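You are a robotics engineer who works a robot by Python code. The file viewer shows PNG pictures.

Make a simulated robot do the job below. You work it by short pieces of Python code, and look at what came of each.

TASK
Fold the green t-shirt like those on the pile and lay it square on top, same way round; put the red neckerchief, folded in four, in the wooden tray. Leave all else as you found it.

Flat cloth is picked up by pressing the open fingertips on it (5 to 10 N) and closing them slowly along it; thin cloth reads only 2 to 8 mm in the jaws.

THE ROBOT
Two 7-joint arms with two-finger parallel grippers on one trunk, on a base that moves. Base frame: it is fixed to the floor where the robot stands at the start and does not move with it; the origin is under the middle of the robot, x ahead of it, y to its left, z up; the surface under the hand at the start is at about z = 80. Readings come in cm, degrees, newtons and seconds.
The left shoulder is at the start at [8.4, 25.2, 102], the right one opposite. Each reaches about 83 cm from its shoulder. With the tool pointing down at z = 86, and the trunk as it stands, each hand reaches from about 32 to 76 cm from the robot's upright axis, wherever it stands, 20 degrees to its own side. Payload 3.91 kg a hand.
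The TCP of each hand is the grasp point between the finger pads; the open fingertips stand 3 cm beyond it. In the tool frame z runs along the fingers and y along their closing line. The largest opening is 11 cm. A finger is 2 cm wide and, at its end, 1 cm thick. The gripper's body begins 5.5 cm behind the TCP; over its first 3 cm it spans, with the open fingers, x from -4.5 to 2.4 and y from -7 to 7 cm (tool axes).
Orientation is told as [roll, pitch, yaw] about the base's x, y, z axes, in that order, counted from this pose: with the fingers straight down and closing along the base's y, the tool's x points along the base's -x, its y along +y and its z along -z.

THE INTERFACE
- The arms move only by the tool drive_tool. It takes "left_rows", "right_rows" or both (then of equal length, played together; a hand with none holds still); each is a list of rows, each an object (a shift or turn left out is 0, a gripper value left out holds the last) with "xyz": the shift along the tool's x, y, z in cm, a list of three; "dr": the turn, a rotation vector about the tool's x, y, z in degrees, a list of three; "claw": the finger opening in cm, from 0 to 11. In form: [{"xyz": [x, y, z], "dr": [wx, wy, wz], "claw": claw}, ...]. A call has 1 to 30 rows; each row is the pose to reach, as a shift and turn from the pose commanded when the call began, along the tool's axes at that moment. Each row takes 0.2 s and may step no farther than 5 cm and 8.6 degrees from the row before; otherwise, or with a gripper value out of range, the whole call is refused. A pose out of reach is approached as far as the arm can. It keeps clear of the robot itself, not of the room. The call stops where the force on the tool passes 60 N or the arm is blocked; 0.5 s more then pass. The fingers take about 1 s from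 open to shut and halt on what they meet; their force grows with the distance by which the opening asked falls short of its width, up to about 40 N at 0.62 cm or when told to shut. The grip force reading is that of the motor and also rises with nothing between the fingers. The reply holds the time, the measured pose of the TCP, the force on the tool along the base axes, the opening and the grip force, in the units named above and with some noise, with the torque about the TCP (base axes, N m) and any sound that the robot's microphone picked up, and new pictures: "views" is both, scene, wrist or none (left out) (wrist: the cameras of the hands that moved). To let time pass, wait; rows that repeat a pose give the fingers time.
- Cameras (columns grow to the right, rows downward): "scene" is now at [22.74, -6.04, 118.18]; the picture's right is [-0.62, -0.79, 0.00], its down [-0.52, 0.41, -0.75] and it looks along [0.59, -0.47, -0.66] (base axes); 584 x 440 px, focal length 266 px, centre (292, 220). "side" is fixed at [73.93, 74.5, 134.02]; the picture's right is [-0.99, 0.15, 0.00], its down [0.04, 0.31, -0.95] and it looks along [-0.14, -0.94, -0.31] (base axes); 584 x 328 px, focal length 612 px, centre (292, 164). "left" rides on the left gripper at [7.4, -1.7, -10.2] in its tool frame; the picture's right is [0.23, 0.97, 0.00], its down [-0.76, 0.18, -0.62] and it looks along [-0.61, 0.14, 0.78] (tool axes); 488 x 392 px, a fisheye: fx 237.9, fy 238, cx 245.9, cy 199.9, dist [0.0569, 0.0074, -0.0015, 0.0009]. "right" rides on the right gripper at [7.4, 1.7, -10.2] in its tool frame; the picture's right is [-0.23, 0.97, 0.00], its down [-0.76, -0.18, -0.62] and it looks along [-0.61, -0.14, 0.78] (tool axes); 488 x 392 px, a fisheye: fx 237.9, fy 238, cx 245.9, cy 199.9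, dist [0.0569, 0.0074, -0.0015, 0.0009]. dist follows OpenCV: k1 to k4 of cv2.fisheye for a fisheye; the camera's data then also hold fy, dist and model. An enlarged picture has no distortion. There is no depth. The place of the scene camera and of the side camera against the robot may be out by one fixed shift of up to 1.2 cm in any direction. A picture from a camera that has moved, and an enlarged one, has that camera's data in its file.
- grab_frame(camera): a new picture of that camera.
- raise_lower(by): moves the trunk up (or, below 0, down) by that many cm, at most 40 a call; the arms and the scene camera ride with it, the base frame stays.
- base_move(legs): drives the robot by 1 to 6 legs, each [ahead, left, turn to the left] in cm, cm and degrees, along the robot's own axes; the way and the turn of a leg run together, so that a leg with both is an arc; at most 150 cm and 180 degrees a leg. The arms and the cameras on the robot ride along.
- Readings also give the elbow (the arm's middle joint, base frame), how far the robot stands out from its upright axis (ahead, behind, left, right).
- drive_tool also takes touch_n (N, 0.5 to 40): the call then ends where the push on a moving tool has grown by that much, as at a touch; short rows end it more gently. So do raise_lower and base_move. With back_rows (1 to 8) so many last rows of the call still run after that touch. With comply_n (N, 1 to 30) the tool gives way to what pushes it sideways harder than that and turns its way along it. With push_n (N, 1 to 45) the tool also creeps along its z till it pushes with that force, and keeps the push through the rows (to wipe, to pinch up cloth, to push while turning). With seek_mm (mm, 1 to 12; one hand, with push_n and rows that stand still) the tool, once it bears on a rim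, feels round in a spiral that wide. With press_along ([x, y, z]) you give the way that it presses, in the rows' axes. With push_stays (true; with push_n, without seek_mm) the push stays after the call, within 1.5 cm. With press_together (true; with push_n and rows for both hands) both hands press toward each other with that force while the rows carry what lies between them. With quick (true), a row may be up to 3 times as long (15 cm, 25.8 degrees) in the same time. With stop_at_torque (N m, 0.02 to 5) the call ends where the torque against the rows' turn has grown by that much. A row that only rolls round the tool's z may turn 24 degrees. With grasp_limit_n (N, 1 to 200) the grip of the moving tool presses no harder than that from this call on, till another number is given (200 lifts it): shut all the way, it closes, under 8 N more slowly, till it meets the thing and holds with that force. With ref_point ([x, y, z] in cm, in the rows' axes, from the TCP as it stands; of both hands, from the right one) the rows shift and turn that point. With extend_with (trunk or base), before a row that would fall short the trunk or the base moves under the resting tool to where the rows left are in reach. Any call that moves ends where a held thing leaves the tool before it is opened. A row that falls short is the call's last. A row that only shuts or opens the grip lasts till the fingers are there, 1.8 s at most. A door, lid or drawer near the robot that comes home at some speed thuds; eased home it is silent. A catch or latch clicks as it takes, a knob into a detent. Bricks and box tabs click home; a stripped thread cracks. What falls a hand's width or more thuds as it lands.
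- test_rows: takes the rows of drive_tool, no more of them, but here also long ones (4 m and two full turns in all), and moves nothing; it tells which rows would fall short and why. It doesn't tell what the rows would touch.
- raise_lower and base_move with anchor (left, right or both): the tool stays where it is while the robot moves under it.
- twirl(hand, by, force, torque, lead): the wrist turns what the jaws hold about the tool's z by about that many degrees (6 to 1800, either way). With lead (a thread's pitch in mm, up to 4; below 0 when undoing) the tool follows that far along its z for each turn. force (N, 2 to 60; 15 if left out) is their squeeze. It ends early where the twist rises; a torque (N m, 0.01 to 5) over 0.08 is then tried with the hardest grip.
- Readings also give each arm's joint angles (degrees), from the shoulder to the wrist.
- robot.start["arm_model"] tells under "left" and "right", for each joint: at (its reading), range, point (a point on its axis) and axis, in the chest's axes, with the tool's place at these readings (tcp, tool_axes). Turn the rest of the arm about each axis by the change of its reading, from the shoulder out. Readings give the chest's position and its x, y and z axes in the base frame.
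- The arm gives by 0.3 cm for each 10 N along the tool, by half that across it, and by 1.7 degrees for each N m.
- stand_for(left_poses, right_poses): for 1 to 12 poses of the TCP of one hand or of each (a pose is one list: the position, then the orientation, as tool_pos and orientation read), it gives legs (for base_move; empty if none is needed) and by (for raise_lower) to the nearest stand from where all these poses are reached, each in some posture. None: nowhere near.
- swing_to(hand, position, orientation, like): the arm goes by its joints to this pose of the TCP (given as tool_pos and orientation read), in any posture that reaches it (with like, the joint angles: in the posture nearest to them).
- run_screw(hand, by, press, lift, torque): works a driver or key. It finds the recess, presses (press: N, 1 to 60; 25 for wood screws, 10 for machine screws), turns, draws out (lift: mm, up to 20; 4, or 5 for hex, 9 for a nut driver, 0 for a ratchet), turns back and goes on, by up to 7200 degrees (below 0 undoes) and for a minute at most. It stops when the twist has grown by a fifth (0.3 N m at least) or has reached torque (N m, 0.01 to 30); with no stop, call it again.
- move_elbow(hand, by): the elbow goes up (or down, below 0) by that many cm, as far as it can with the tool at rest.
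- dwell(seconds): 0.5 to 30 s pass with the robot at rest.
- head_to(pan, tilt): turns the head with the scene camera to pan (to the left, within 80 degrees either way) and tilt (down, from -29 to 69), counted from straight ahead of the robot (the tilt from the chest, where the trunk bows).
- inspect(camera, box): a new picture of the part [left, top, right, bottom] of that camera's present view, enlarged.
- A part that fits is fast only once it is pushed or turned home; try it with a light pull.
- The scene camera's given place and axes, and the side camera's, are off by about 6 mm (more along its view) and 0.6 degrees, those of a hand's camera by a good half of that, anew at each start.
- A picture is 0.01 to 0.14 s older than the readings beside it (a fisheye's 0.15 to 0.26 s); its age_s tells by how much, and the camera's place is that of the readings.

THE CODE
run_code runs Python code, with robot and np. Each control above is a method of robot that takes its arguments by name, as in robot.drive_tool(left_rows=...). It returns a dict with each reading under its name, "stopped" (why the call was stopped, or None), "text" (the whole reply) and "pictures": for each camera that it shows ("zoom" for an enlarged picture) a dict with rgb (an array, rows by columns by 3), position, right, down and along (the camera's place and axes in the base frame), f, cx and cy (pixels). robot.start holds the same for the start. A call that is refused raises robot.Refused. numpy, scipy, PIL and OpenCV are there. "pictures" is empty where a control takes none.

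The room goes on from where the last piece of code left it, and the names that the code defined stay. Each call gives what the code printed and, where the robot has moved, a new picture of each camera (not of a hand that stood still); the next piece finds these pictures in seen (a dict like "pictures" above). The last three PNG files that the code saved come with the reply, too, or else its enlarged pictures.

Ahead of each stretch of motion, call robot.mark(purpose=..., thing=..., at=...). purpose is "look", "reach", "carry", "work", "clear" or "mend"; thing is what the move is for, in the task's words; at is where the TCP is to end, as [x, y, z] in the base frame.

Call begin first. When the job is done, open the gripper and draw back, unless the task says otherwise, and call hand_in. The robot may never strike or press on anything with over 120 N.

Request:
begin()

```text
The code runs in /workdir/runs/start0.
time: 0.0
left_tool_pos: [43.19, -4.1, 103.41]
left_orientation: [0.0, -0.1, 0.3]
left_force: [0.0, 0.0, 0.0]
left_moment: [0.0, 0.0, 0.0]
left_opening: 11.0
left_grip_force: 0.1
left_joint angles: [150.6, 6.3, -84.6, 89.2, 115.8, -98.0, 86.3]
left_elbow: [38.31, 25.88, 116.8]
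right_tool_pos: [41.39, -43.46, 95.99]
right_orientation: [-0.1, -0.4, -0.1]
right_force: [0.0, 0.0, 0.0]
right_moment: [0.0, 0.0, 0.0]
right_opening: 11.0
right_grip_force: 0.1
right_joint angles: [27.6, 112.3, 15.7, 114.5, 113.2, -87.5, 28.6]
right_elbow: [12.91, -55.7, 114.91]
trunk travel left (down, up): [-28.0, 23.4]
robot x, y, heading: [0.14, -0.49, -0.0]
stands out: [48.0, 32.0, 32.0, 64.0]
chest position: [6.75, 0.0, 103.14]
chest axes: [[0.8226, 0.0, -0.5687], [0.0, 1.0, 0.0], [0.5687, 0.0, 0.8226]]
head pan, tilt: [-38.2, 41.1]
at 0 s; pictures: scene, right, left, side
```

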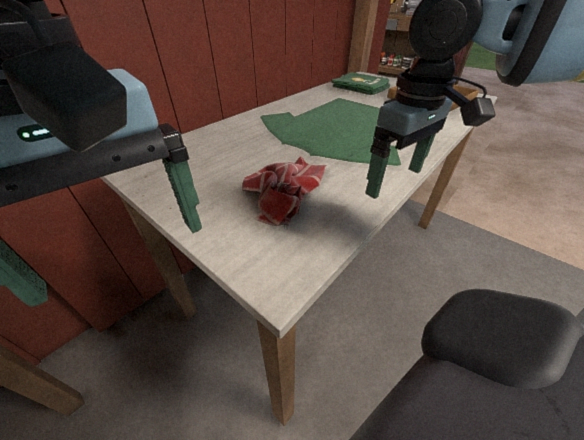

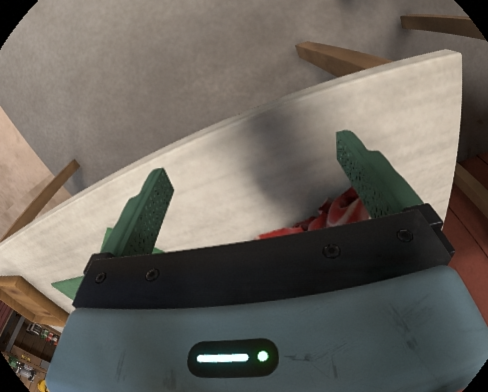

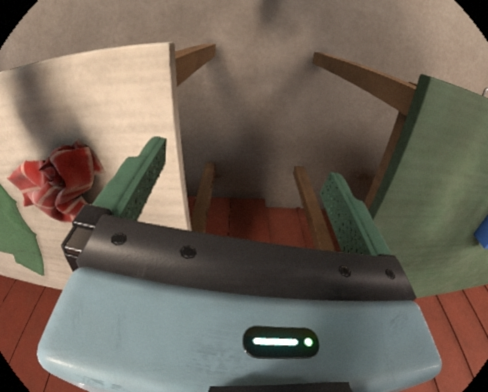

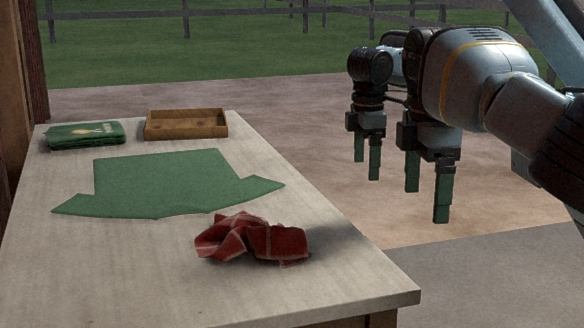

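```python
import numpy as np, cv2
from PIL import Image
print(robot.start.keys())
print(robot.start['text'])
print(robot.start['arm_model'])
for k,p in robot.start['pictures'].items():
    print(k,{a:(b if a!='rgb' else b.shape) for a,b in p.items()})
r=robot.inspect(camera='side',box=[30,100,240,170]); Image.fromarray(r['pictures']['zoom']['rgb']).save('a.png')
print({a:(b if a!='rgb' else b.shape) for a,b in r['pictures']['zoom'].items()})
r=robot.inspect(camera='side',box=[30,130,330,290]); Image.fromarray(r['pictures']['zoom']['rgb']).save('b.png')
r=robot.inspect(camera='scene',box=[230,50,430,230]); Image.fromarray(r['pictures']['zoom']['rgb']).save('c.png')
```

```text
dict_keys(['stopped', 'text', 'time', 'left_tool_pos', 'left_orientation', 'left_force', 'left_moment', 'left_opening', 'left_grip_force', 'left_joint angles', 'left_elbow', 'right_tool_pos', 'right_orientation', 'right_force', 'right_moment', 'right_opening', 'right_grip_force', 'right_joint angles', 'right_elbow', 'trunk travel left (down, up)', 'robot x, y, heading', 'stands out', 'chest position', 'chest axes', 'head pan, tilt', 'pictures', 'arm_model'])
time: 0.0
left_tool_pos: [43.19, -4.1, 103.41]
left_orientation: [0.0, -0.1, 0.3]
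left_force: [0.0, 0.0, 0.0]
left_moment: [0.0, 0.0, 0.0]
left_opening: 11.0
left_grip_force: 0.1
left_joint angles: [150.6, 6.3, -84.6, 89.2, 115.8, -98.0, 86.3]
left_elbow: [38.31, 25.88, 116.8]
right_tool_pos: [41.39, -43.46, 95.99]
right_orientation: [-0.1, -0.4, -0.1]
right_force: [0.0, 0.0, 0.0]
right_moment: [0.0, 0.0, 0.0]
right_opening: 11.0
right_grip_force: 0.1
right_joint angles: [27.6, 112.3, 15.7, 114.5, 113.2, -87.5, 28.6]
right_elbow: [12.91, -55.7, 114.91]
trunk travel left (down, up): [-28.0, 23.4]
robot x, y, heading: [0.14, -0.49, -0.0]
stands out: [48.0, 32.0, 32.0, 64.0]
chest position: [6.75, 0.0, 103.14]
chest axes: [[0.8226, 0.0, -0.5687], [0.0, 1.0, 0.0], [0.5687, 0.0, 0.8226]]
head pan, tilt: [-38.2, 41.1]
{'left': {'at': [150.58, 6.28, -84.59, 89.16, 115.8, -97.99, 86.29], 'range': [[-66.0, 170.0], [-23.0, 147.0], [-147.0, 147.0], [2.0, 144.0], [-164.0, 164.0], [-115.0, 115.0], [-172.0, 172.0]], 'point': [[2.0, 18.2, 0.0], [2.0, 25.2, 0.0], [6.88, 26.29, 8.64], [18.16, 25.87, 29.24], [19.42, 16.53, 33.34], [18.97, -4.11, 36.55], [22.1, -4.1, 32.03]], 'axis': [[0.0, -1.0, 0.0], [-0.871, 0.0, 0.4912], [-0.4883, -0.1093, -0.8658], [0.8722, -0.0937, -0.4801], [0.0215, 0.9879, -0.1538], [-0.8195, -0.0706, -0.5686], [-0.57, -0.0004, 0.8216]], 'slides': [False, False, False, False, False, False, False], 'tcp': [29.8, -4.1, 20.94], 'tool_axes': [[-0.8216, -0.0059, -0.57], [-0.0051, 1.0, -0.003], [0.57, 0.0004, -0.8216]]}, 'right': {'at': [27.65, 112.33, 15.68, 114.46, 113.16, -87.51, 28.62], 'range': [[-66.0, 170.0], [-23.0, 147.0], [-147.0, 147.0], [2.0, 144.0], [-164.0, 164.0], [-115.0, 115.0], [-172.0, 172.0]], 'point': [[2.0, -18.2, 0.0], [2.0, -25.2, 0.0], [0.24, -34.44, 3.36], [-1.66, -55.68, 13.2], [6.09, -53.39, 19.56], [21.62, -43.44, 29.36],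 [24.79, -43.45, 24.86]], 'axis': [[0.0, -1.0, 0.0], [-0.8858, 0.0, -0.4641], [-0.1763, -0.925, 0.3365], [-0.6527, 0.3657, 0.6635], [0.7437, 0.4764, 0.469], [0.3897, -0.879, 0.275], [0.575, -0.0011, -0.8182]], 'slides': [False, False, False, False, False, False, False], 'tcp': [32.55, -43.46, 13.81], 'tool_axes': [[-0.8182, 0.0024, -0.575], [0.0026, 1.0, 0.0005], [0.575, -0.0011, -0.8182]]}}
scene {'position': array([ 22.74,  -6.04, 118.18]), 'right': array([-0.6183, -0.7859,  0.    ]), 'down': array([-0.5169,  0.4067, -0.7533]), 'along': array([ 0.592 , -0.4658, -0.6577]), 'f': 265.5, 'cx': 292.0, 'cy': 220.0, 'age_s': 0.032, 'rgb': (440, 584, 3)}
right {'position': array([ 33.87, -41.69, 106.12]), 'right': array([2.301e-01, 9.731e-01, 8.000e-04]), 'down': array([ 0.7562, -0.1794,  0.6293]), 'along': array([ 0.6126, -0.1442, -0.7772]), 'f': 237.9, 'cx': 245.9, 'cy': 199.9, 'fy': 238.0, 'dist': array([ 0.0569,  0.0074, -0.0015,  0.0009]), 'model': 'fisheye', 'age_s': 0.168, 'rgb': (392, 488, 3)}
left {'position': array([ 35.78,  -5.91, 113.53]), 'right': array([-0.2322,  0.9727,  0.    ]), 'down': array([0.7596, 0.1814, 0.6246]), 'along': array([ 0.6075,  0.145 , -0.781 ]), 'f': 237.9, 'cx': 245.9, 'cy': 199.9, 'fy': 238.0, 'dist': array([ 0.0569,  0.0074, -0.0015,  0.0009]), 'model': 'fisheye', 'age_s': 0.2, 'rgb': (392, 488, 3)}
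side {'position': array([ 73.93,  74.5 , 134.02]), 'right': array([-0.9893,  0.1458,  0.    ]), 'down': array([ 0.045 ,  0.3053, -0.9512]), 'along': array([-0.1386, -0.941 , -0.3086]), 'f': 612.1, 'cx': 292.0, 'cy': 164.0, 'age_s': 0.067, 'rgb': (328, 584, 3)}
{'position': array([ 73.93,  74.5 , 134.02]), 'right': array([-0.9893,  0.1458,  0.    ]), 'down': array([ 0.045 ,  0.3053, -0.9512]), 'along': array([-0.1386, -0.941 , -0.3086]), 'f': 1702.1, 'cx': 728.6, 'cy': 244.6, 'age_s': 0.067, 'rgb': (328, 584, 3)}
at 0 s; pictures: a.png, b.png, c.png
```

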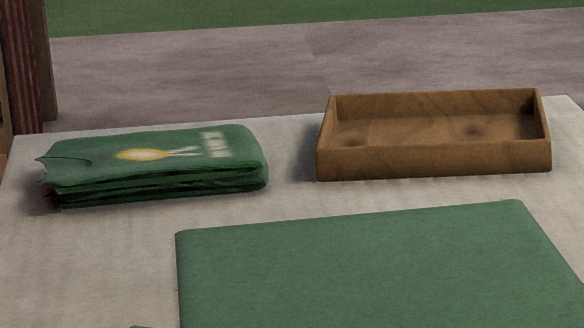

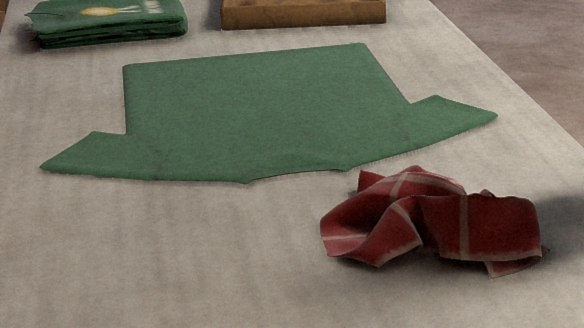

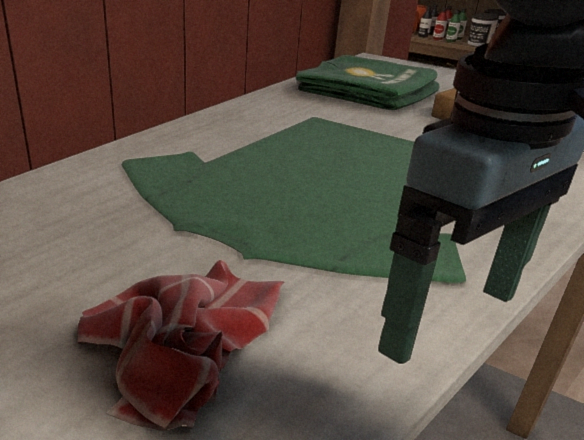

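```python
def ray(p,u,v):
    if p.get('model')=='fisheye':
        K=np.array([[p['f'],0,p['cx']],[0,p['fy'],p['cy']],[0,0,1.]])
        xd=(u-p['cx'])/p['f']; yd=(v-p['cy'])/p['fy']; td=np.hypot(xd,yd); t=td
        k=p['dist']
        for _ in range(20):
            t=td/(1+k[0]*t**2+k[1]*t**4+k[2]*t**6+k[3]*t**8)
        d=np.array([np.sin(t)*xd/max(td,1e-9),np.sin(t)*yd/max(td,1e-9),np.cos(t)])
    else:
        d=np.array([(u-p['cx'])/p['f'],(v-p['cy'])/p['f'],1.])
    w=d[0]*np.array(p['right'])+d[1]*np.array(p['down'])+d[2]*np.array(p['along'])
    return w/np.linalg.norm(w)
def hit(p,u,v,z=80.):
    w=ray(p,u,v); o=np.array(p['position']); return o+w*(z-o[2])/w[2]
def proj(p,P):
    P=np.asarray(P,float); d=P-np.array(p['position'])
    x=d@np.array(p['right']);y=d@np.array(p['down']);z=d@np.array(p['along'])
    if p.get('model')=='fisheye':
        r=np.hypot(x,y); t=np.arctan2(r,z); k=p['dist']
        td=t*(1+k[0]*t**2+k[1]*t**4+k[2]*t**6+k[3]*t**8)
        return np.stack([p['cx']+p['f']*td*x/np.maximum(r,1e-9),p['cy']+p['fy']*td*y/np.maximum(r,1e-9)],-1)
    z=np.where(z>1e-3,z,np.nan)
    return np.stack([p['cx']+p['f']*x/z,p['cy']+p['f']*y/z],-1)
def tri(obs):
    A=np.zeros((3,3));b=np.zeros(3)
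    for p,u,v in obs:
        w=ray(p,u,v);M=np.eye(3)-np.outer(w,w);A+=M;b+=M@np.array(p['position'])
    X=np.linalg.solve(A,b)
    return X,[round(float(np.linalg.norm(np.cross(X-np.array(p['position']),ray(p,u,v)))),2) for p,u,v in obs]
def ortho(p,x0,x1,y0,y1,z=80.,s=8,grid=10,name=None):
    # picture: up = +x, left = +y
    H=int((x1-x0)*s);W=int((y1-y0)*s)
    xs=x1-(np.arange(H)+.5)/s; ys=y1-(np.arange(W)+.5)/s
    X,Y=np.meshgrid(xs,ys,indexing='ij')
    uv=proj(p,np.stack([X,Y,np.full_like(X,z)],-1)).astype(np.float32)
    uv=np.nan_to_num(uv,nan=-100)
    im=cv2.remap(p['rgb'],uv[...,0]-.5*0,uv[...,1]-.5*0,cv2.INTER_CUBIC)
    if grid:
        ov=im.copy()
        for x in range(int(np.ceil(x0/grid))*grid,int(x1)+1,grid):
            r=int((x1-x)*s);cv2.line(ov,(0,r),(W,r),(255,255,0),1)
        for y in range(int(np.ceil(y0/grid))*grid,int(y1)+1,grid):
            c=int((y1-y)*s);cv2.line(ov,(c,0),(c,H),(255,255,0),1)
        im=cv2.addWeighted(ov,.3,im,.7,0)
        for x in range(int(np.ceil(x0/grid))*grid,int(x1)+1,grid):
            cv2.putText(im,str(x),(2,int((x1-x)*s)-2),0,.4,(255,255,0),1)
        for y in range(int(np.ceil(y0/grid))*grid,int(y1)+1,grid):
            cv2.putText(im,str(y),(int((y1-y)*s)+2,12),0,.4,(255,255,0),1)
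    if name: Image.fromarray(im).save(name)
    return im
S0=robot.start['pictures']
a=ortho(S0['side'],25,115,-170,-5,s=6)
b=ortho(S0['scene'],25,115,-170,-5,s=6)
Image.fromarray(np.vstack([a,b])).save('a.png')
r=robot.inspect(camera='side',box=[36,108,134,162]); Zpile_side=r['pictures']['zoom'];Image.fromarray(Zpile_side['rgb']).resize((1168,656),Image.BICUBIC).save('b.png')
r=robot.inspect(camera='scene',box=[320,55,405,110]); Zpile_scene=r['pictures']['zoom'];Image.fromarray(Zpile_scene['rgb']).resize((1168,880),Image.BICUBIC).save('c.png')
```

```text
at 0 s; pictures: a.png, b.png, c.png
```

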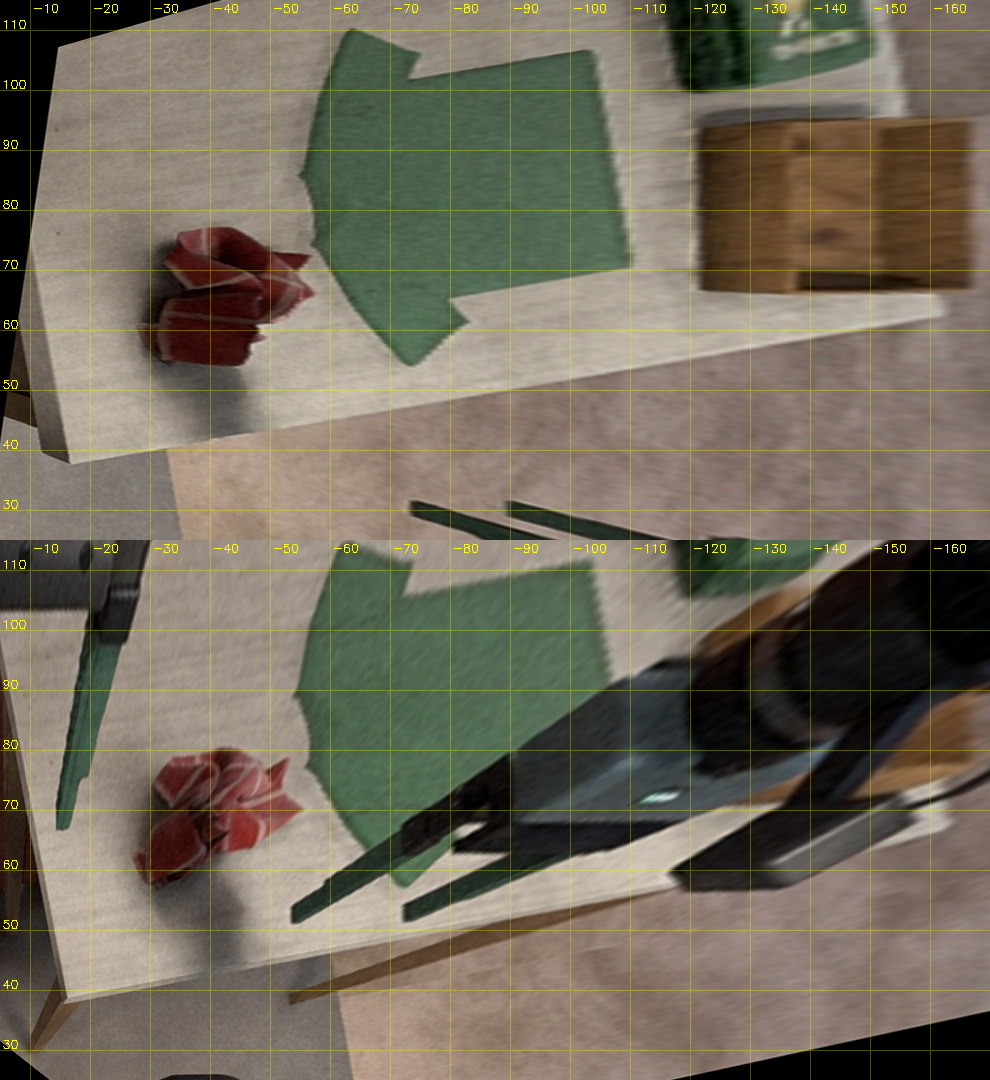

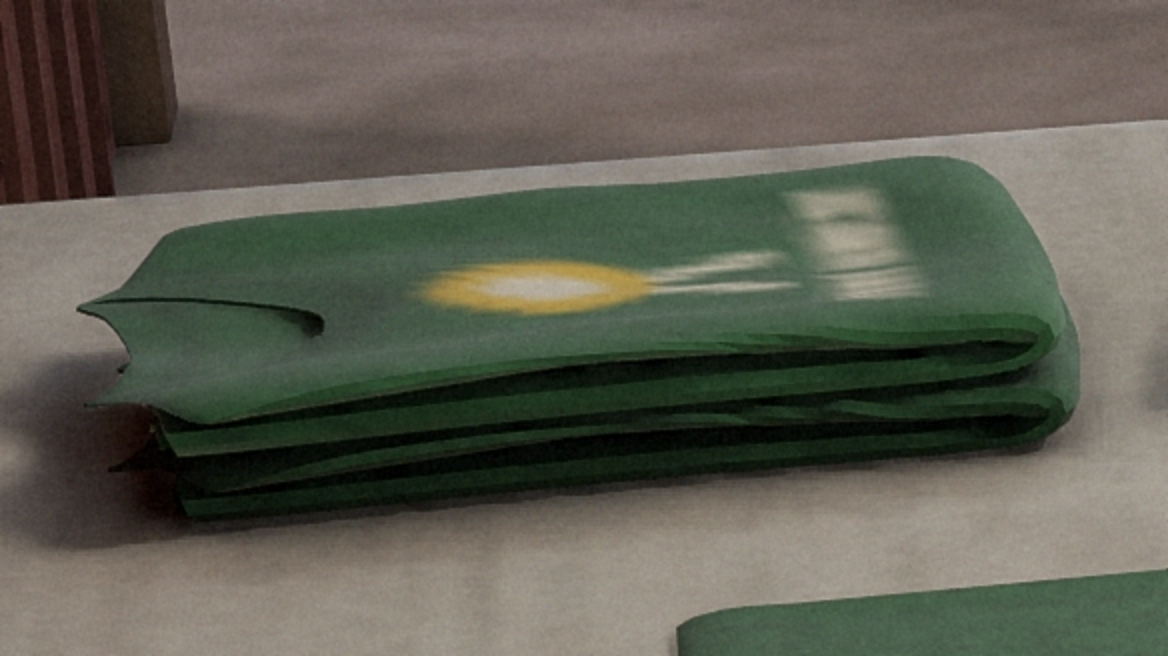

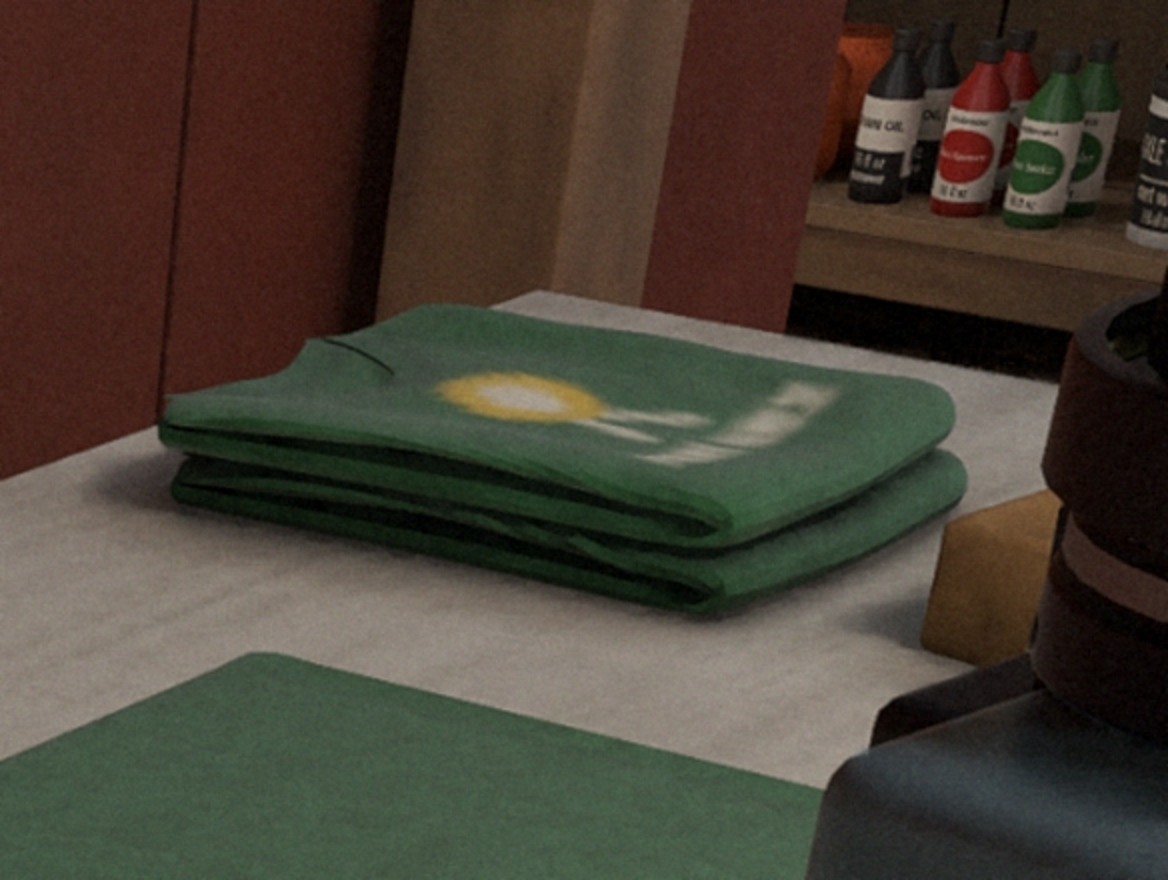

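```python
def zoom(cam,box,name=None,scale=2):
    r=robot.inspect(camera=cam,box=[int(b) for b in box]); p=r['pictures']['zoom']
    if name:
        im=Image.fromarray(p['rgb']); im.resize((int(im.width*scale),int(im.height*scale)),Image.BICUBIC).save(name)
    return p
Za=zoom('side',[20,130,310,293],'a.png')
Zb=zoom('scene',[235,75,415,211],'b.png')
Zc=zoom('left',[0,100,160,300],'c.png')
```

```text
at 0 s; pictures: a.png, b.png, c.png
```

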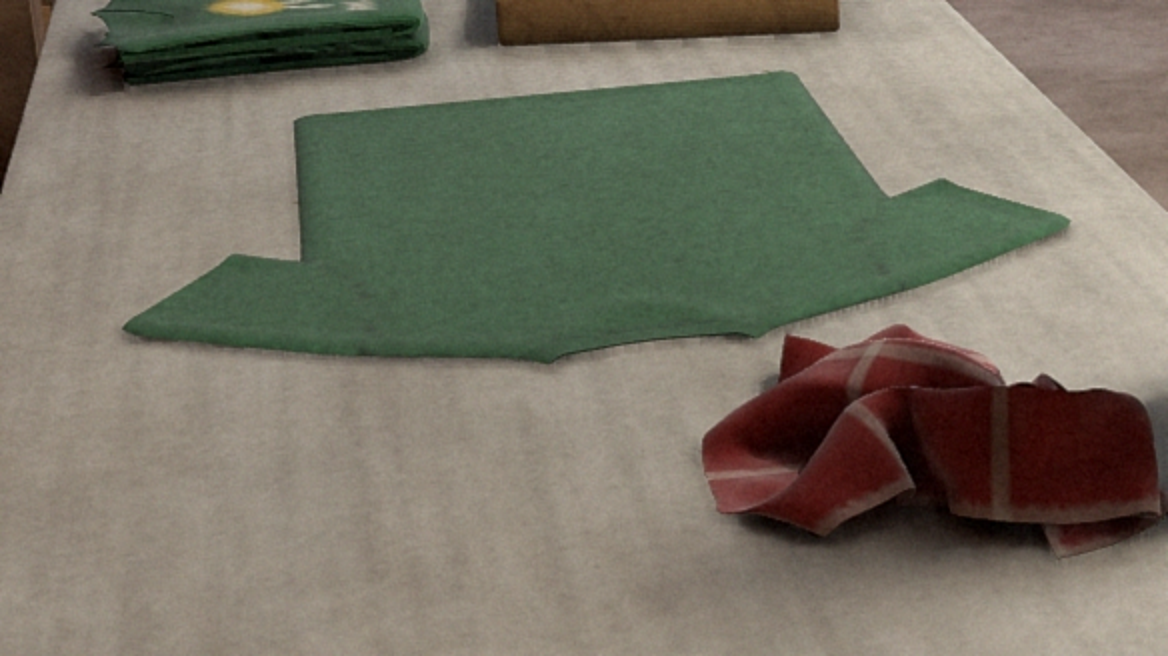

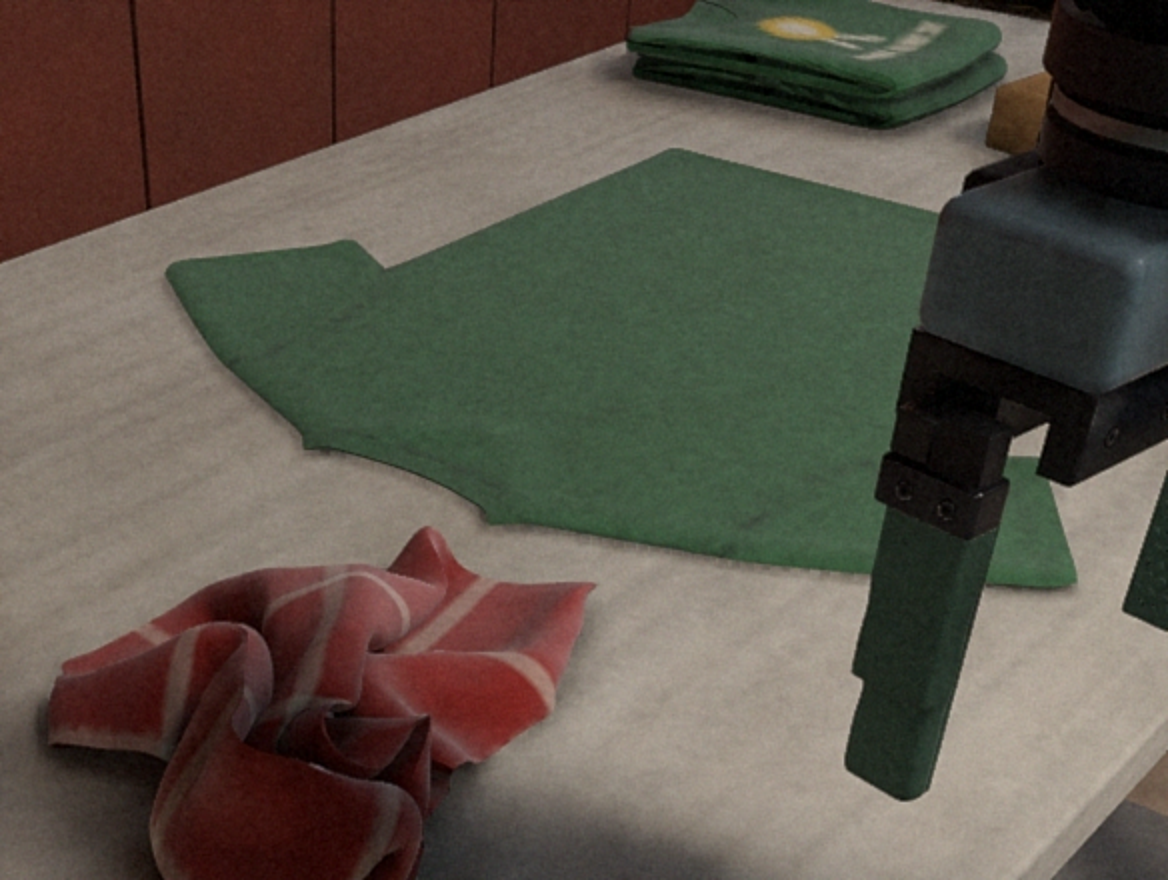

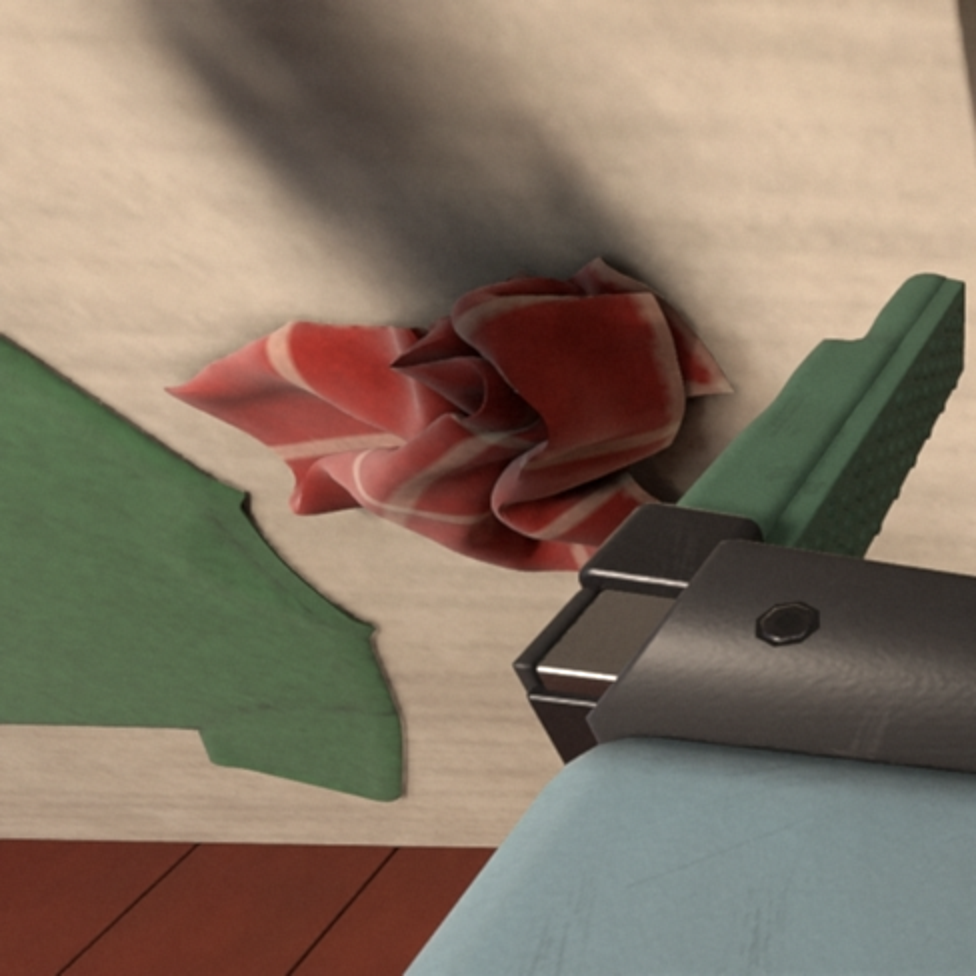

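```python
def T(*o): 
    X,e=tri([(p,u/2,v/2) for p,u,v in o]); return X.round(1),e
print('far sleeve tip',T((Za,123,328),(Zb,166,268),(Zc,402,797)))
print('far sleeve low',T((Za,233,255),(Zb,352,240),(Zc,214,763)))
print('far pit',T((Za,301,262),(Zb,386,268),(Zc,200,730)))
print('far neck',T((Za,551,363),(Zb,305,448),(Zc,375,629)))
print('near neck',T((Za,760,336),(Zb,490,523),(Zc,248,493)))
print('far hem',T((Za,295,119),(Zb,675,148)))
print('near sleeve tip',T((Za,1070,222),(Zb,1077,585)))
for nm,o in [('scene+left',[(Zb,305,448),(Zc,375,629)]),('side+left',[(Za,551,363),(Zc,375,629)]),('side+scene',[(Za,551,363),(Zb,305,448)])]:
    print(nm,T(*o))
print('table corner',tri([(S0['side'],421,290),(S0['scene'],280,329),(S0['left'],170,43),(S0['right'],461,54)]))
```

```text
far sleeve tip (array([108.8, -58.6,  81.6]), [0.2, 0.49, 0.69])
far sleeve low (array([104.8, -69.1,  82. ]), [0.08, 0.46, 0.38])
far pit (array([100.8, -68.5,  81.6]), [0.09, 0.51, 0.42])
far neck (array([ 85.1, -51. ,  81.5]), [0.08, 0.47, 0.4])
near neck (array([ 73.9, -52.8,  81.6]), [0.03, 0.52, 0.52])
far hem (array([105.6, -97.1,  82.1]), [0.31, 0.31])
near sleeve tip (array([ 54.5, -68.6,  81.9]), [0.26, 0.26])
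scene+left (array([ 86.6, -52.1,  80.7]), [0.42, 0.42])
side+left (array([ 85. , -50.7,  81.4]), [0.15, 0.15])
side+scene (array([ 85.2, -51.2,  81.7]), [0.27, 0.27])
table corner (array([ 38.35033587, -15.84168158,  80.30857289]), [0.41, 0.57, 0.5, 0.22])
at 0 s; pictures: none, as the robot has not moved
```

```python
sc=S0['scene']
for z in (20,30,40):
    print(z,[hit(sc,u,v,z)[:2].round(0).tolist() for u,v in [(422,335),(460,291),(520,292),(350,438),(410,362),(575,330)]])
Image.fromarray(np.clip(sc['rgb'].astype(float)*1.8,0,255).astype(np.uint8)).resize((1168,880),Image.BICUBIC).save('a.png')
print('edge side',[hit(S0['side'],u,v,81)[:2].round(1).tolist() for u,v in [(421,290),(235,110),(36,125),(0,250)]])
print('edge scene',[hit(sc,u,v,81)[:2].round(1).tolist() for u,v in [(280,329),(497,97),(103,178),(359,73)]])
O=np.array([38.3,-15.9]);TH=np.radians(9.7)
U=np.array([np.cos(TH),np.sin(TH)]);V=np.array([-np.sin(TH),np.cos(TH)])
def tb(u,v,z): return np.array([*(O+u*U+v*V),z])
def bt(P): d=np.array(P[:2])-O; return np.array([d@U,d@V]+list(P[2:]))
def pose(u,v,z,r=0,p=0,y=0): return [*map(float,tb(u,v,z)),r,p,y+9.7]
for p in (0,-20,-35):
    r=robot.stand_for(left_poses=[pose(61,-55,83,0,p),pose(9,-55,83,0,0),pose(45,-55,100,0,0)],right_poses=[pose(52,-90,83,0,p),pose(18,-90,83)])
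    print(p,r['text'])
```

```text
20 [[29.0, -73.0], [30.0, -104.0], [14.0, -123.0], [25.0, -29.0], [27.0, -61.0], [-6.0, -121.0]]
30 [[29.0, -66.0], [29.0, -94.0], [15.0, -111.0], [25.0, -27.0], [26.0, -56.0], [-3.0, -109.0]]
40 [[28.0, -60.0], [28.0, -84.0], [16.0, -99.0], [25.0, -25.0], [26.0, -50.0], [0.0, -98.0]]
edge side [[38.4, -14.6], [62.0, -157.1], [132.1, -143.9], [114.7, -41.5]]
edge scene [[38.4, -16.2], [65.4, -157.9], [99.6, -4.0], [134.3, -143.5]]
0 legs: None
by: None
-20 legs: [[37.5, -67.5, 0.0]]
by: 10.0
-35 legs: [[37.5, -67.5, 0.0]]
by: 10.0
at 0 s; pictures: scene, side, a.png
```

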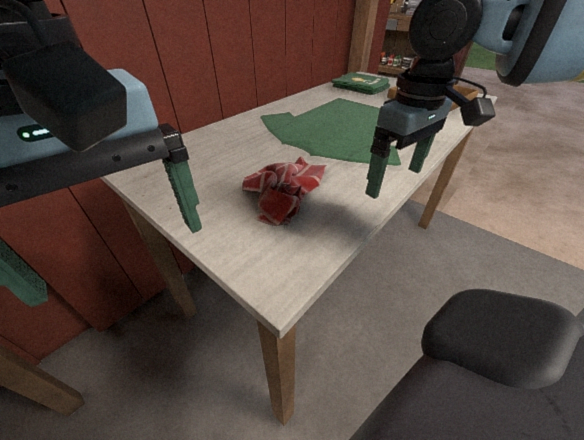

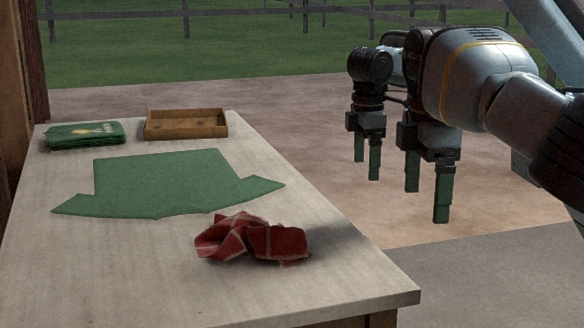

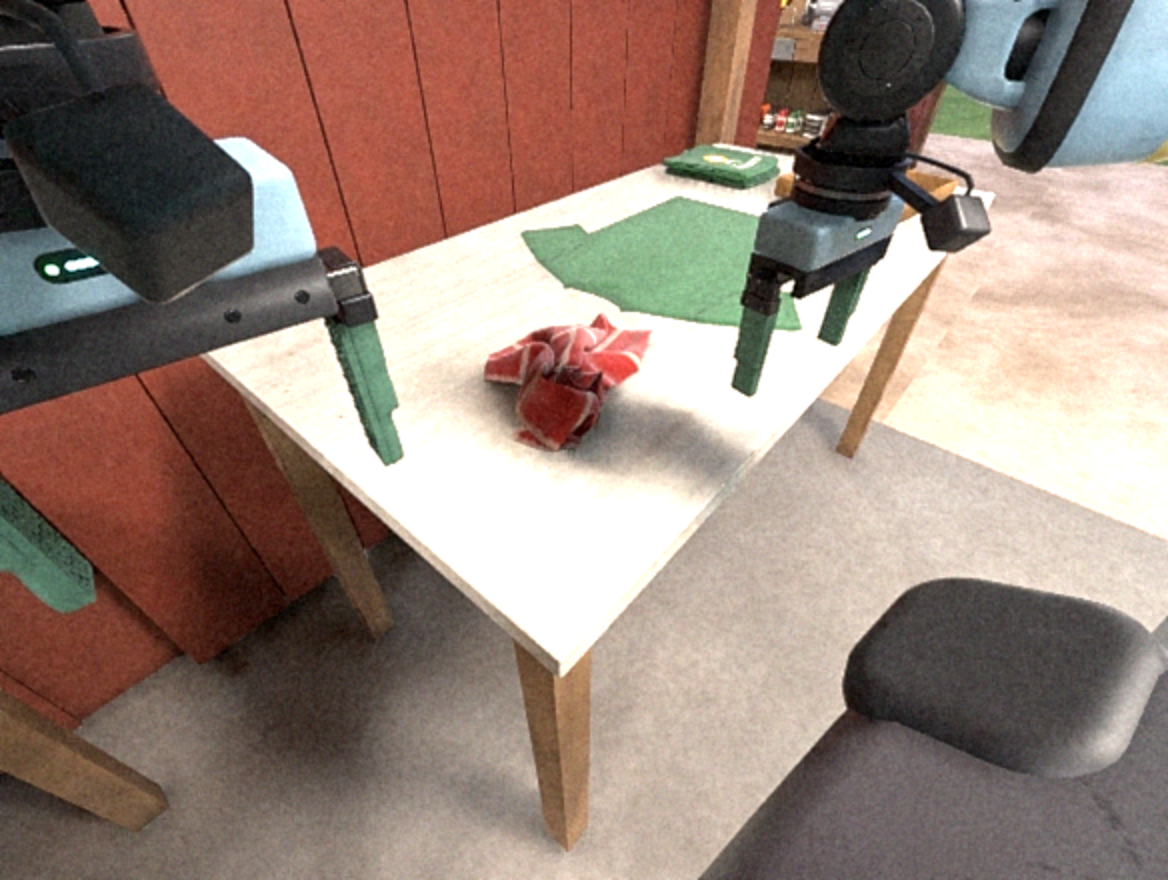

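```python
from scipy.spatial.transform import Rotation as Rot, Slerp
ST=dict(robot.start)
def upd(r):
    for k,v in r.items():
        if k not in('pictures',): ST[k]=v
    return r
def show(r=None):
    r=r or ST
    print('t',r.get('time'),'stopped',r.get('stopped'))
    for h in('left','right'):
        if h+'_tool_pos' in r:
            print(h,'uvz',bt(r[h+'_tool_pos']).round(2),'ori',r[h+'_orientation'],'F',r[h+'_force'],'open',r[h+'_opening'],'grip',r[h+'_grip_force'],'q',r[h+'_joint angles'])
    if 'robot x, y, heading' in r:
        b=r['robot x, y, heading'];print('base uv',bt(b[:2]).round(1),b[2],'chest',r['chest position'],'bow',round(np.degrees(np.arcsin(r['chest axes'][2][0])),1))
def leg_to(u,v,hd):
    b=ST['robot x, y, heading'];t=tb(u,v,0)[:2]-np.array(b[:2]);th=np.radians(hd-b[2]);a=-np.radians(b[2])-th/2
    R=np.array([[np.cos(a),-np.sin(a)],[np.sin(a),np.cos(a)]]);k=1 if abs(th)<1e-4 else (th/2)/np.sin(th/2)
    w=R@t*k;return [float(w[0]),float(w[1]),float(hd-b[2])]
L=leg_to(-33,-72,9.7);print(L)
robot.mark(purpose='reach',thing='green t-shirt',at=tb(9,-76,103).tolist())
r=upd(robot.base_move(legs=[L]));print(r['text'])
r=upd(robot.head_to(pan=0,tilt=15));show()
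```

```text
[9.937926528874668, -93.22471043555004, 9.7]
time: 8.5
left_tool_pos: [61.68, -86.52, 103.39]
left_orientation: [0.0, -0.1, 11.0]
left_force: [0.2, 0.3, 0.3]
left_moment: [-0.04, 0.02, 0.01]
left_opening: 11.0
left_grip_force: 0.1
left_joint angles: [150.6, 6.3, -84.6, 89.2, 115.8, -98.0, 86.3]
left_elbow: [51.39, -57.99, 116.8]
right_tool_pos: [67.2, -125.52, 95.98]
right_orientation: [-0.1, -0.4, 10.5]
right_force: [0.1, -0.2, 0.1]
right_moment: [0.03, 0.01, -0.01]
right_opening: 11.0
right_grip_force: 0.1
right_joint angles: [27.7, 112.3, 15.7, 114.5, 113.2, -87.5, 28.6]
right_elbow: [41.4, -142.81, 114.9]
trunk travel left (down, up): [-28.0, 23.4]
robot x, y, heading: [18.68, -90.59, 10.9]
stands out: [48.0, 32.0, 32.0, 63.0]
chest position: [25.12, -89.22, 103.12]
chest axes: [[0.8083, 0.1519, -0.5688], [-0.1849, 0.9828, -0.0003], [0.5589, 0.1054, 0.8225]]
head pan, tilt: [-38.2, 41.1]
t 10.0 stopped None
left uvz [ 11.13 -73.59 103.39] ori [0.0, -0.1, 11.0] F [0.0, 0.4, 0.4] open 11.0 grip 0.2 q [150.6, 6.3, -84.6, 89.2, 115.8, -98.0, 86.3]
right uvz [  10.   -112.96   95.98] ori [-0.1, -0.4, 10.5] F [0.1, -0.3, 0.2] open 11.0 grip 0.1 q [27.6, 112.3, 15.7, 114.5, 113.2, -87.5, 28.6]
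base uv [-31.9 -70.3] 10.9 chest [25.11, -89.26, 103.13] bow 34.0
at 10 s; pictures: scene, right, left, side
```

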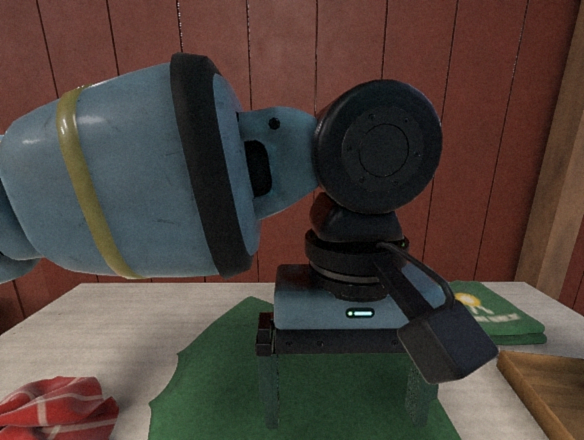

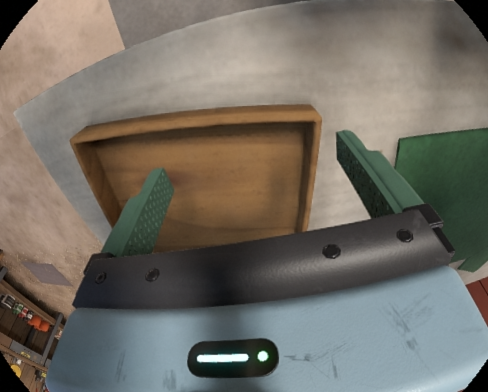

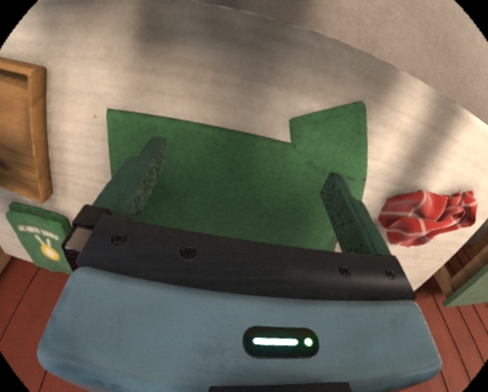

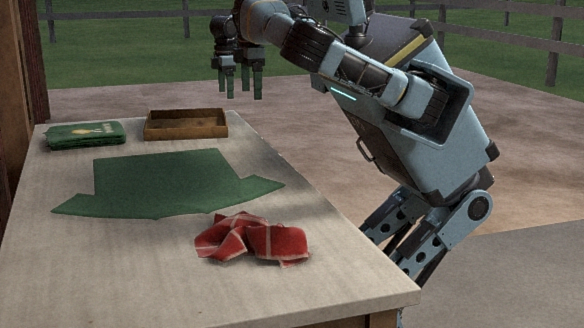

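```python
S1=dict(seen)
print(S1['scene']['position'],S1['scene']['along'])
Zs=zoom('side',[300,0,584,328],'a.png')
def hitv(p,u,v,vv):
    w=ray(p,u,v);o=np.array(p['position']);t=(vv-bt(o)[1])/(w[:2]@V);return bt(o+t*w).round(1)
for nm,(a,b) in dict(chestlow=(311,78),handle=(358,145),handle2=(372,162),belly=(395,182),knee=(360,228),hip=(480,207),back=(498,155)).items():
    print(nm,hitv(S1['side'],a,b,-70),hitv(S1['side'],a,b,-58))
def orthoT(p,u0,u1,v0,v1,z=80.5,s=8,grid=10,name=None,gain=1.):
    H=int((u1-u0)*s);W=int((v1-v0)*s)
    us=u1-(np.arange(H)+.5)/s; vs=v1-(np.arange(W)+.5)/s
    A,B=np.meshgrid(us,vs,indexing='ij')
    P=np.stack([O[0]+A*U[0]+B*V[0],O[1]+A*U[1]+B*V[1],np.full_like(A,z)],-1)
    uv=np.nan_to_num(proj(p,P),nan=-100).astype(np.float32)
    im=cv2.remap(p['rgb'],uv[...,0]-.5,uv[...,1]-.5,cv2.INTER_CUBIC)
    im=np.clip(im*float(gain),0,255).astype(np.uint8)
    if grid:
        ov=im.copy()
        gu=range(int(np.ceil(u0/grid))*grid,int(u1)+1,grid);gv=range(int(np.ceil(v0/grid))*grid,int(v1)+1,grid)
        for x in gu: r=int((u1-x)*s);cv2.line(ov,(0,r),(W,r),(255,255,0),1)
        for y in gv: c=int((v1-y)*s);cv2.line(ov,(c,0),(c,H),(255,255,0),1)
        im=cv2.addWeighted(ov,.25,im,.75,0)
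        for x in gu: cv2.putText(im,str(x),(2,int((u1-x)*s)-2),0,.4,(255,255,0),1)
        for y in gv: cv2.putText(im,str(y),(int((v1-y)*s)+2,12),0,.4,(255,255,0),1)
    if name: Image.fromarray(im).save(name)
    return im
orthoT(S1['left'],-5,75,-140,-10,name='b.png')
orthoT(S1['scene'],-5,75,-140,-10,name='c.png')
```

```text
[ 44.16 -85.67 123.01] [ 0.9491  0.1795 -0.2589]
chestlow [ -5.  -70.  105.4] [ -0.6 -58.  107.6]
handle [-19.4 -70.   85.5] [-13.9 -58.   89.3]
handle2 [-24.  -70.   79.9] [-18.1 -58.   84.2]
belly [-31.8 -70.   72.9] [-25.3 -58.   77.7]
knee [-21.  -70.   59.6] [-15.4 -58.   65.4]
hip [-62.4 -70.   61.1] [-53.5 -58.   66.8]
back [-67.  -70.   77.9] [-57.8 -58.   82.3]
at 10 s; pictures: a.png, b.png, c.png
```

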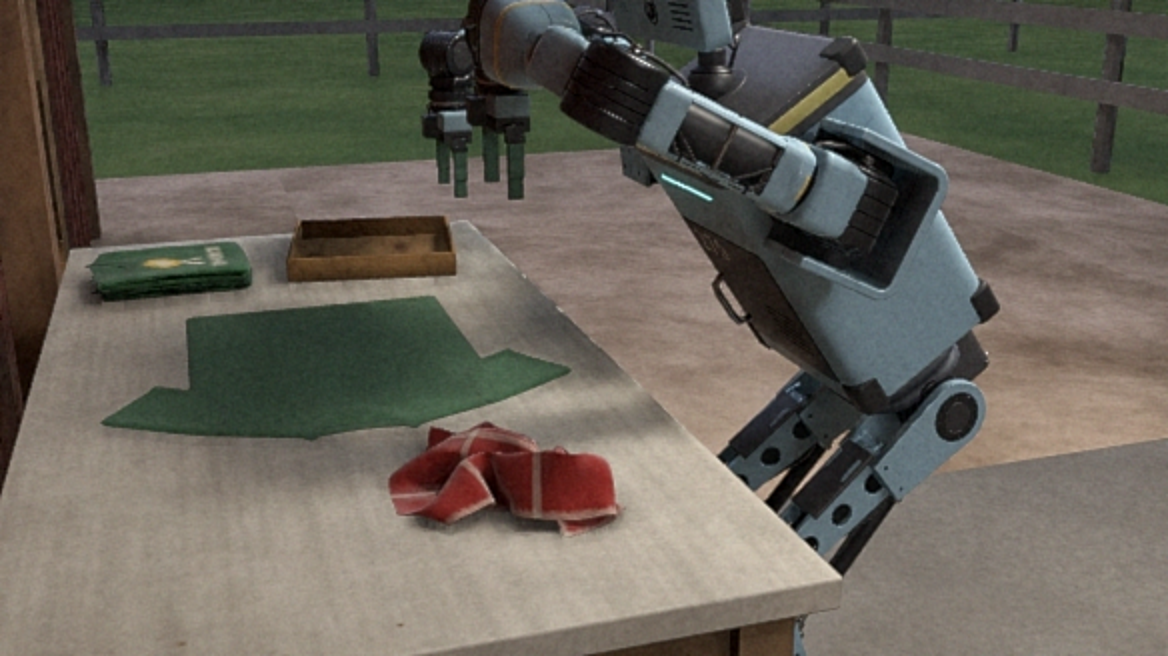

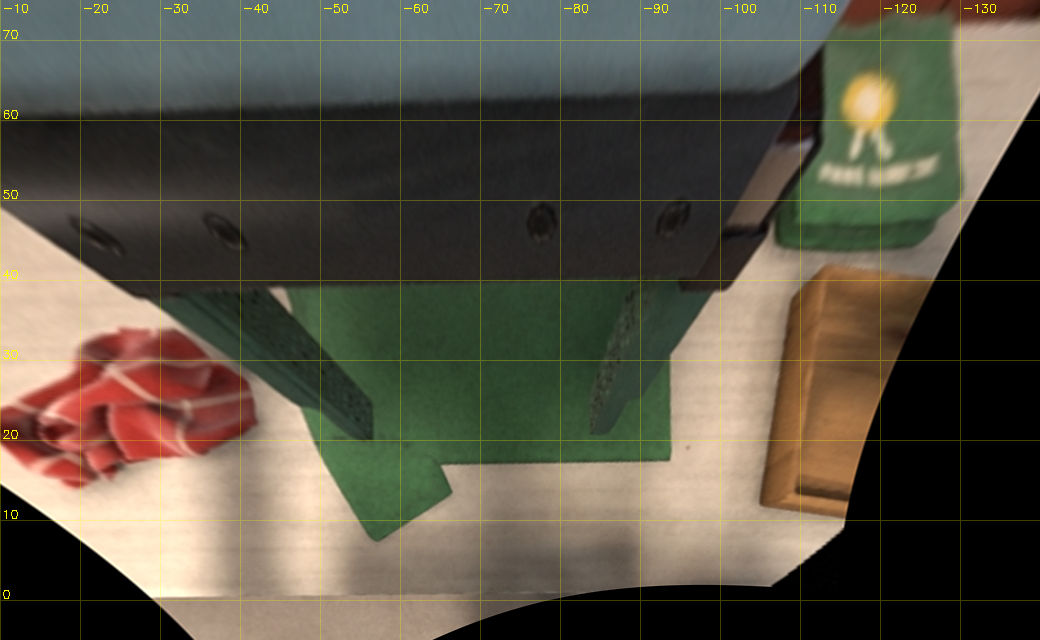

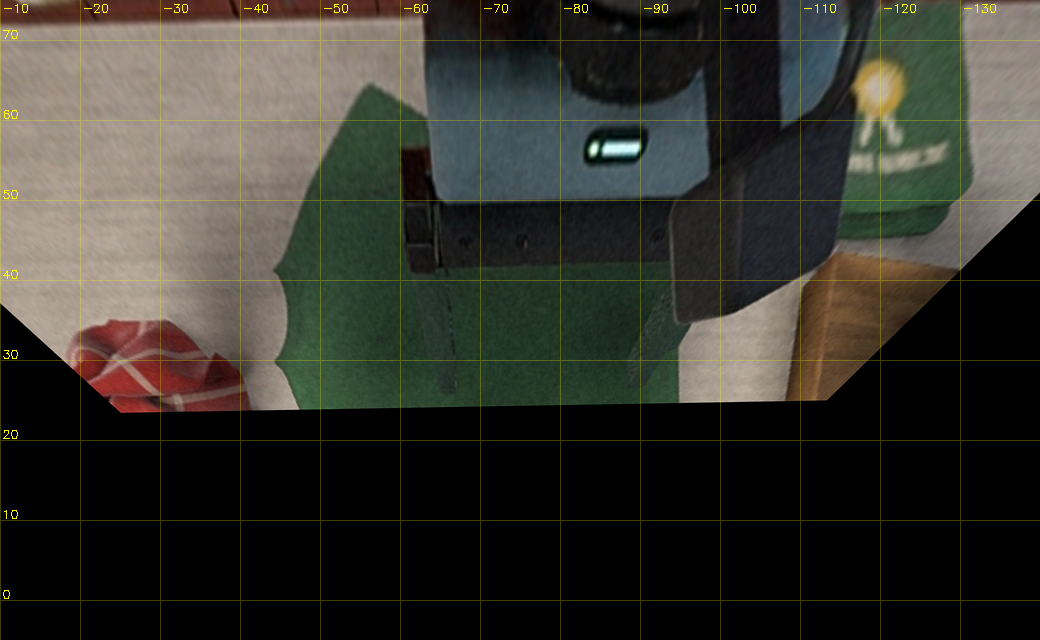

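```python
P1=zoom('scene',[436,266,566,364],'a.png')
P2=zoom('left',[0,185,100,285],'b.png')
P3=zoom('side',[36,108,134,162],'c.png')
```

```text
at 10 s; pictures: a.png, b.png, c.png
```

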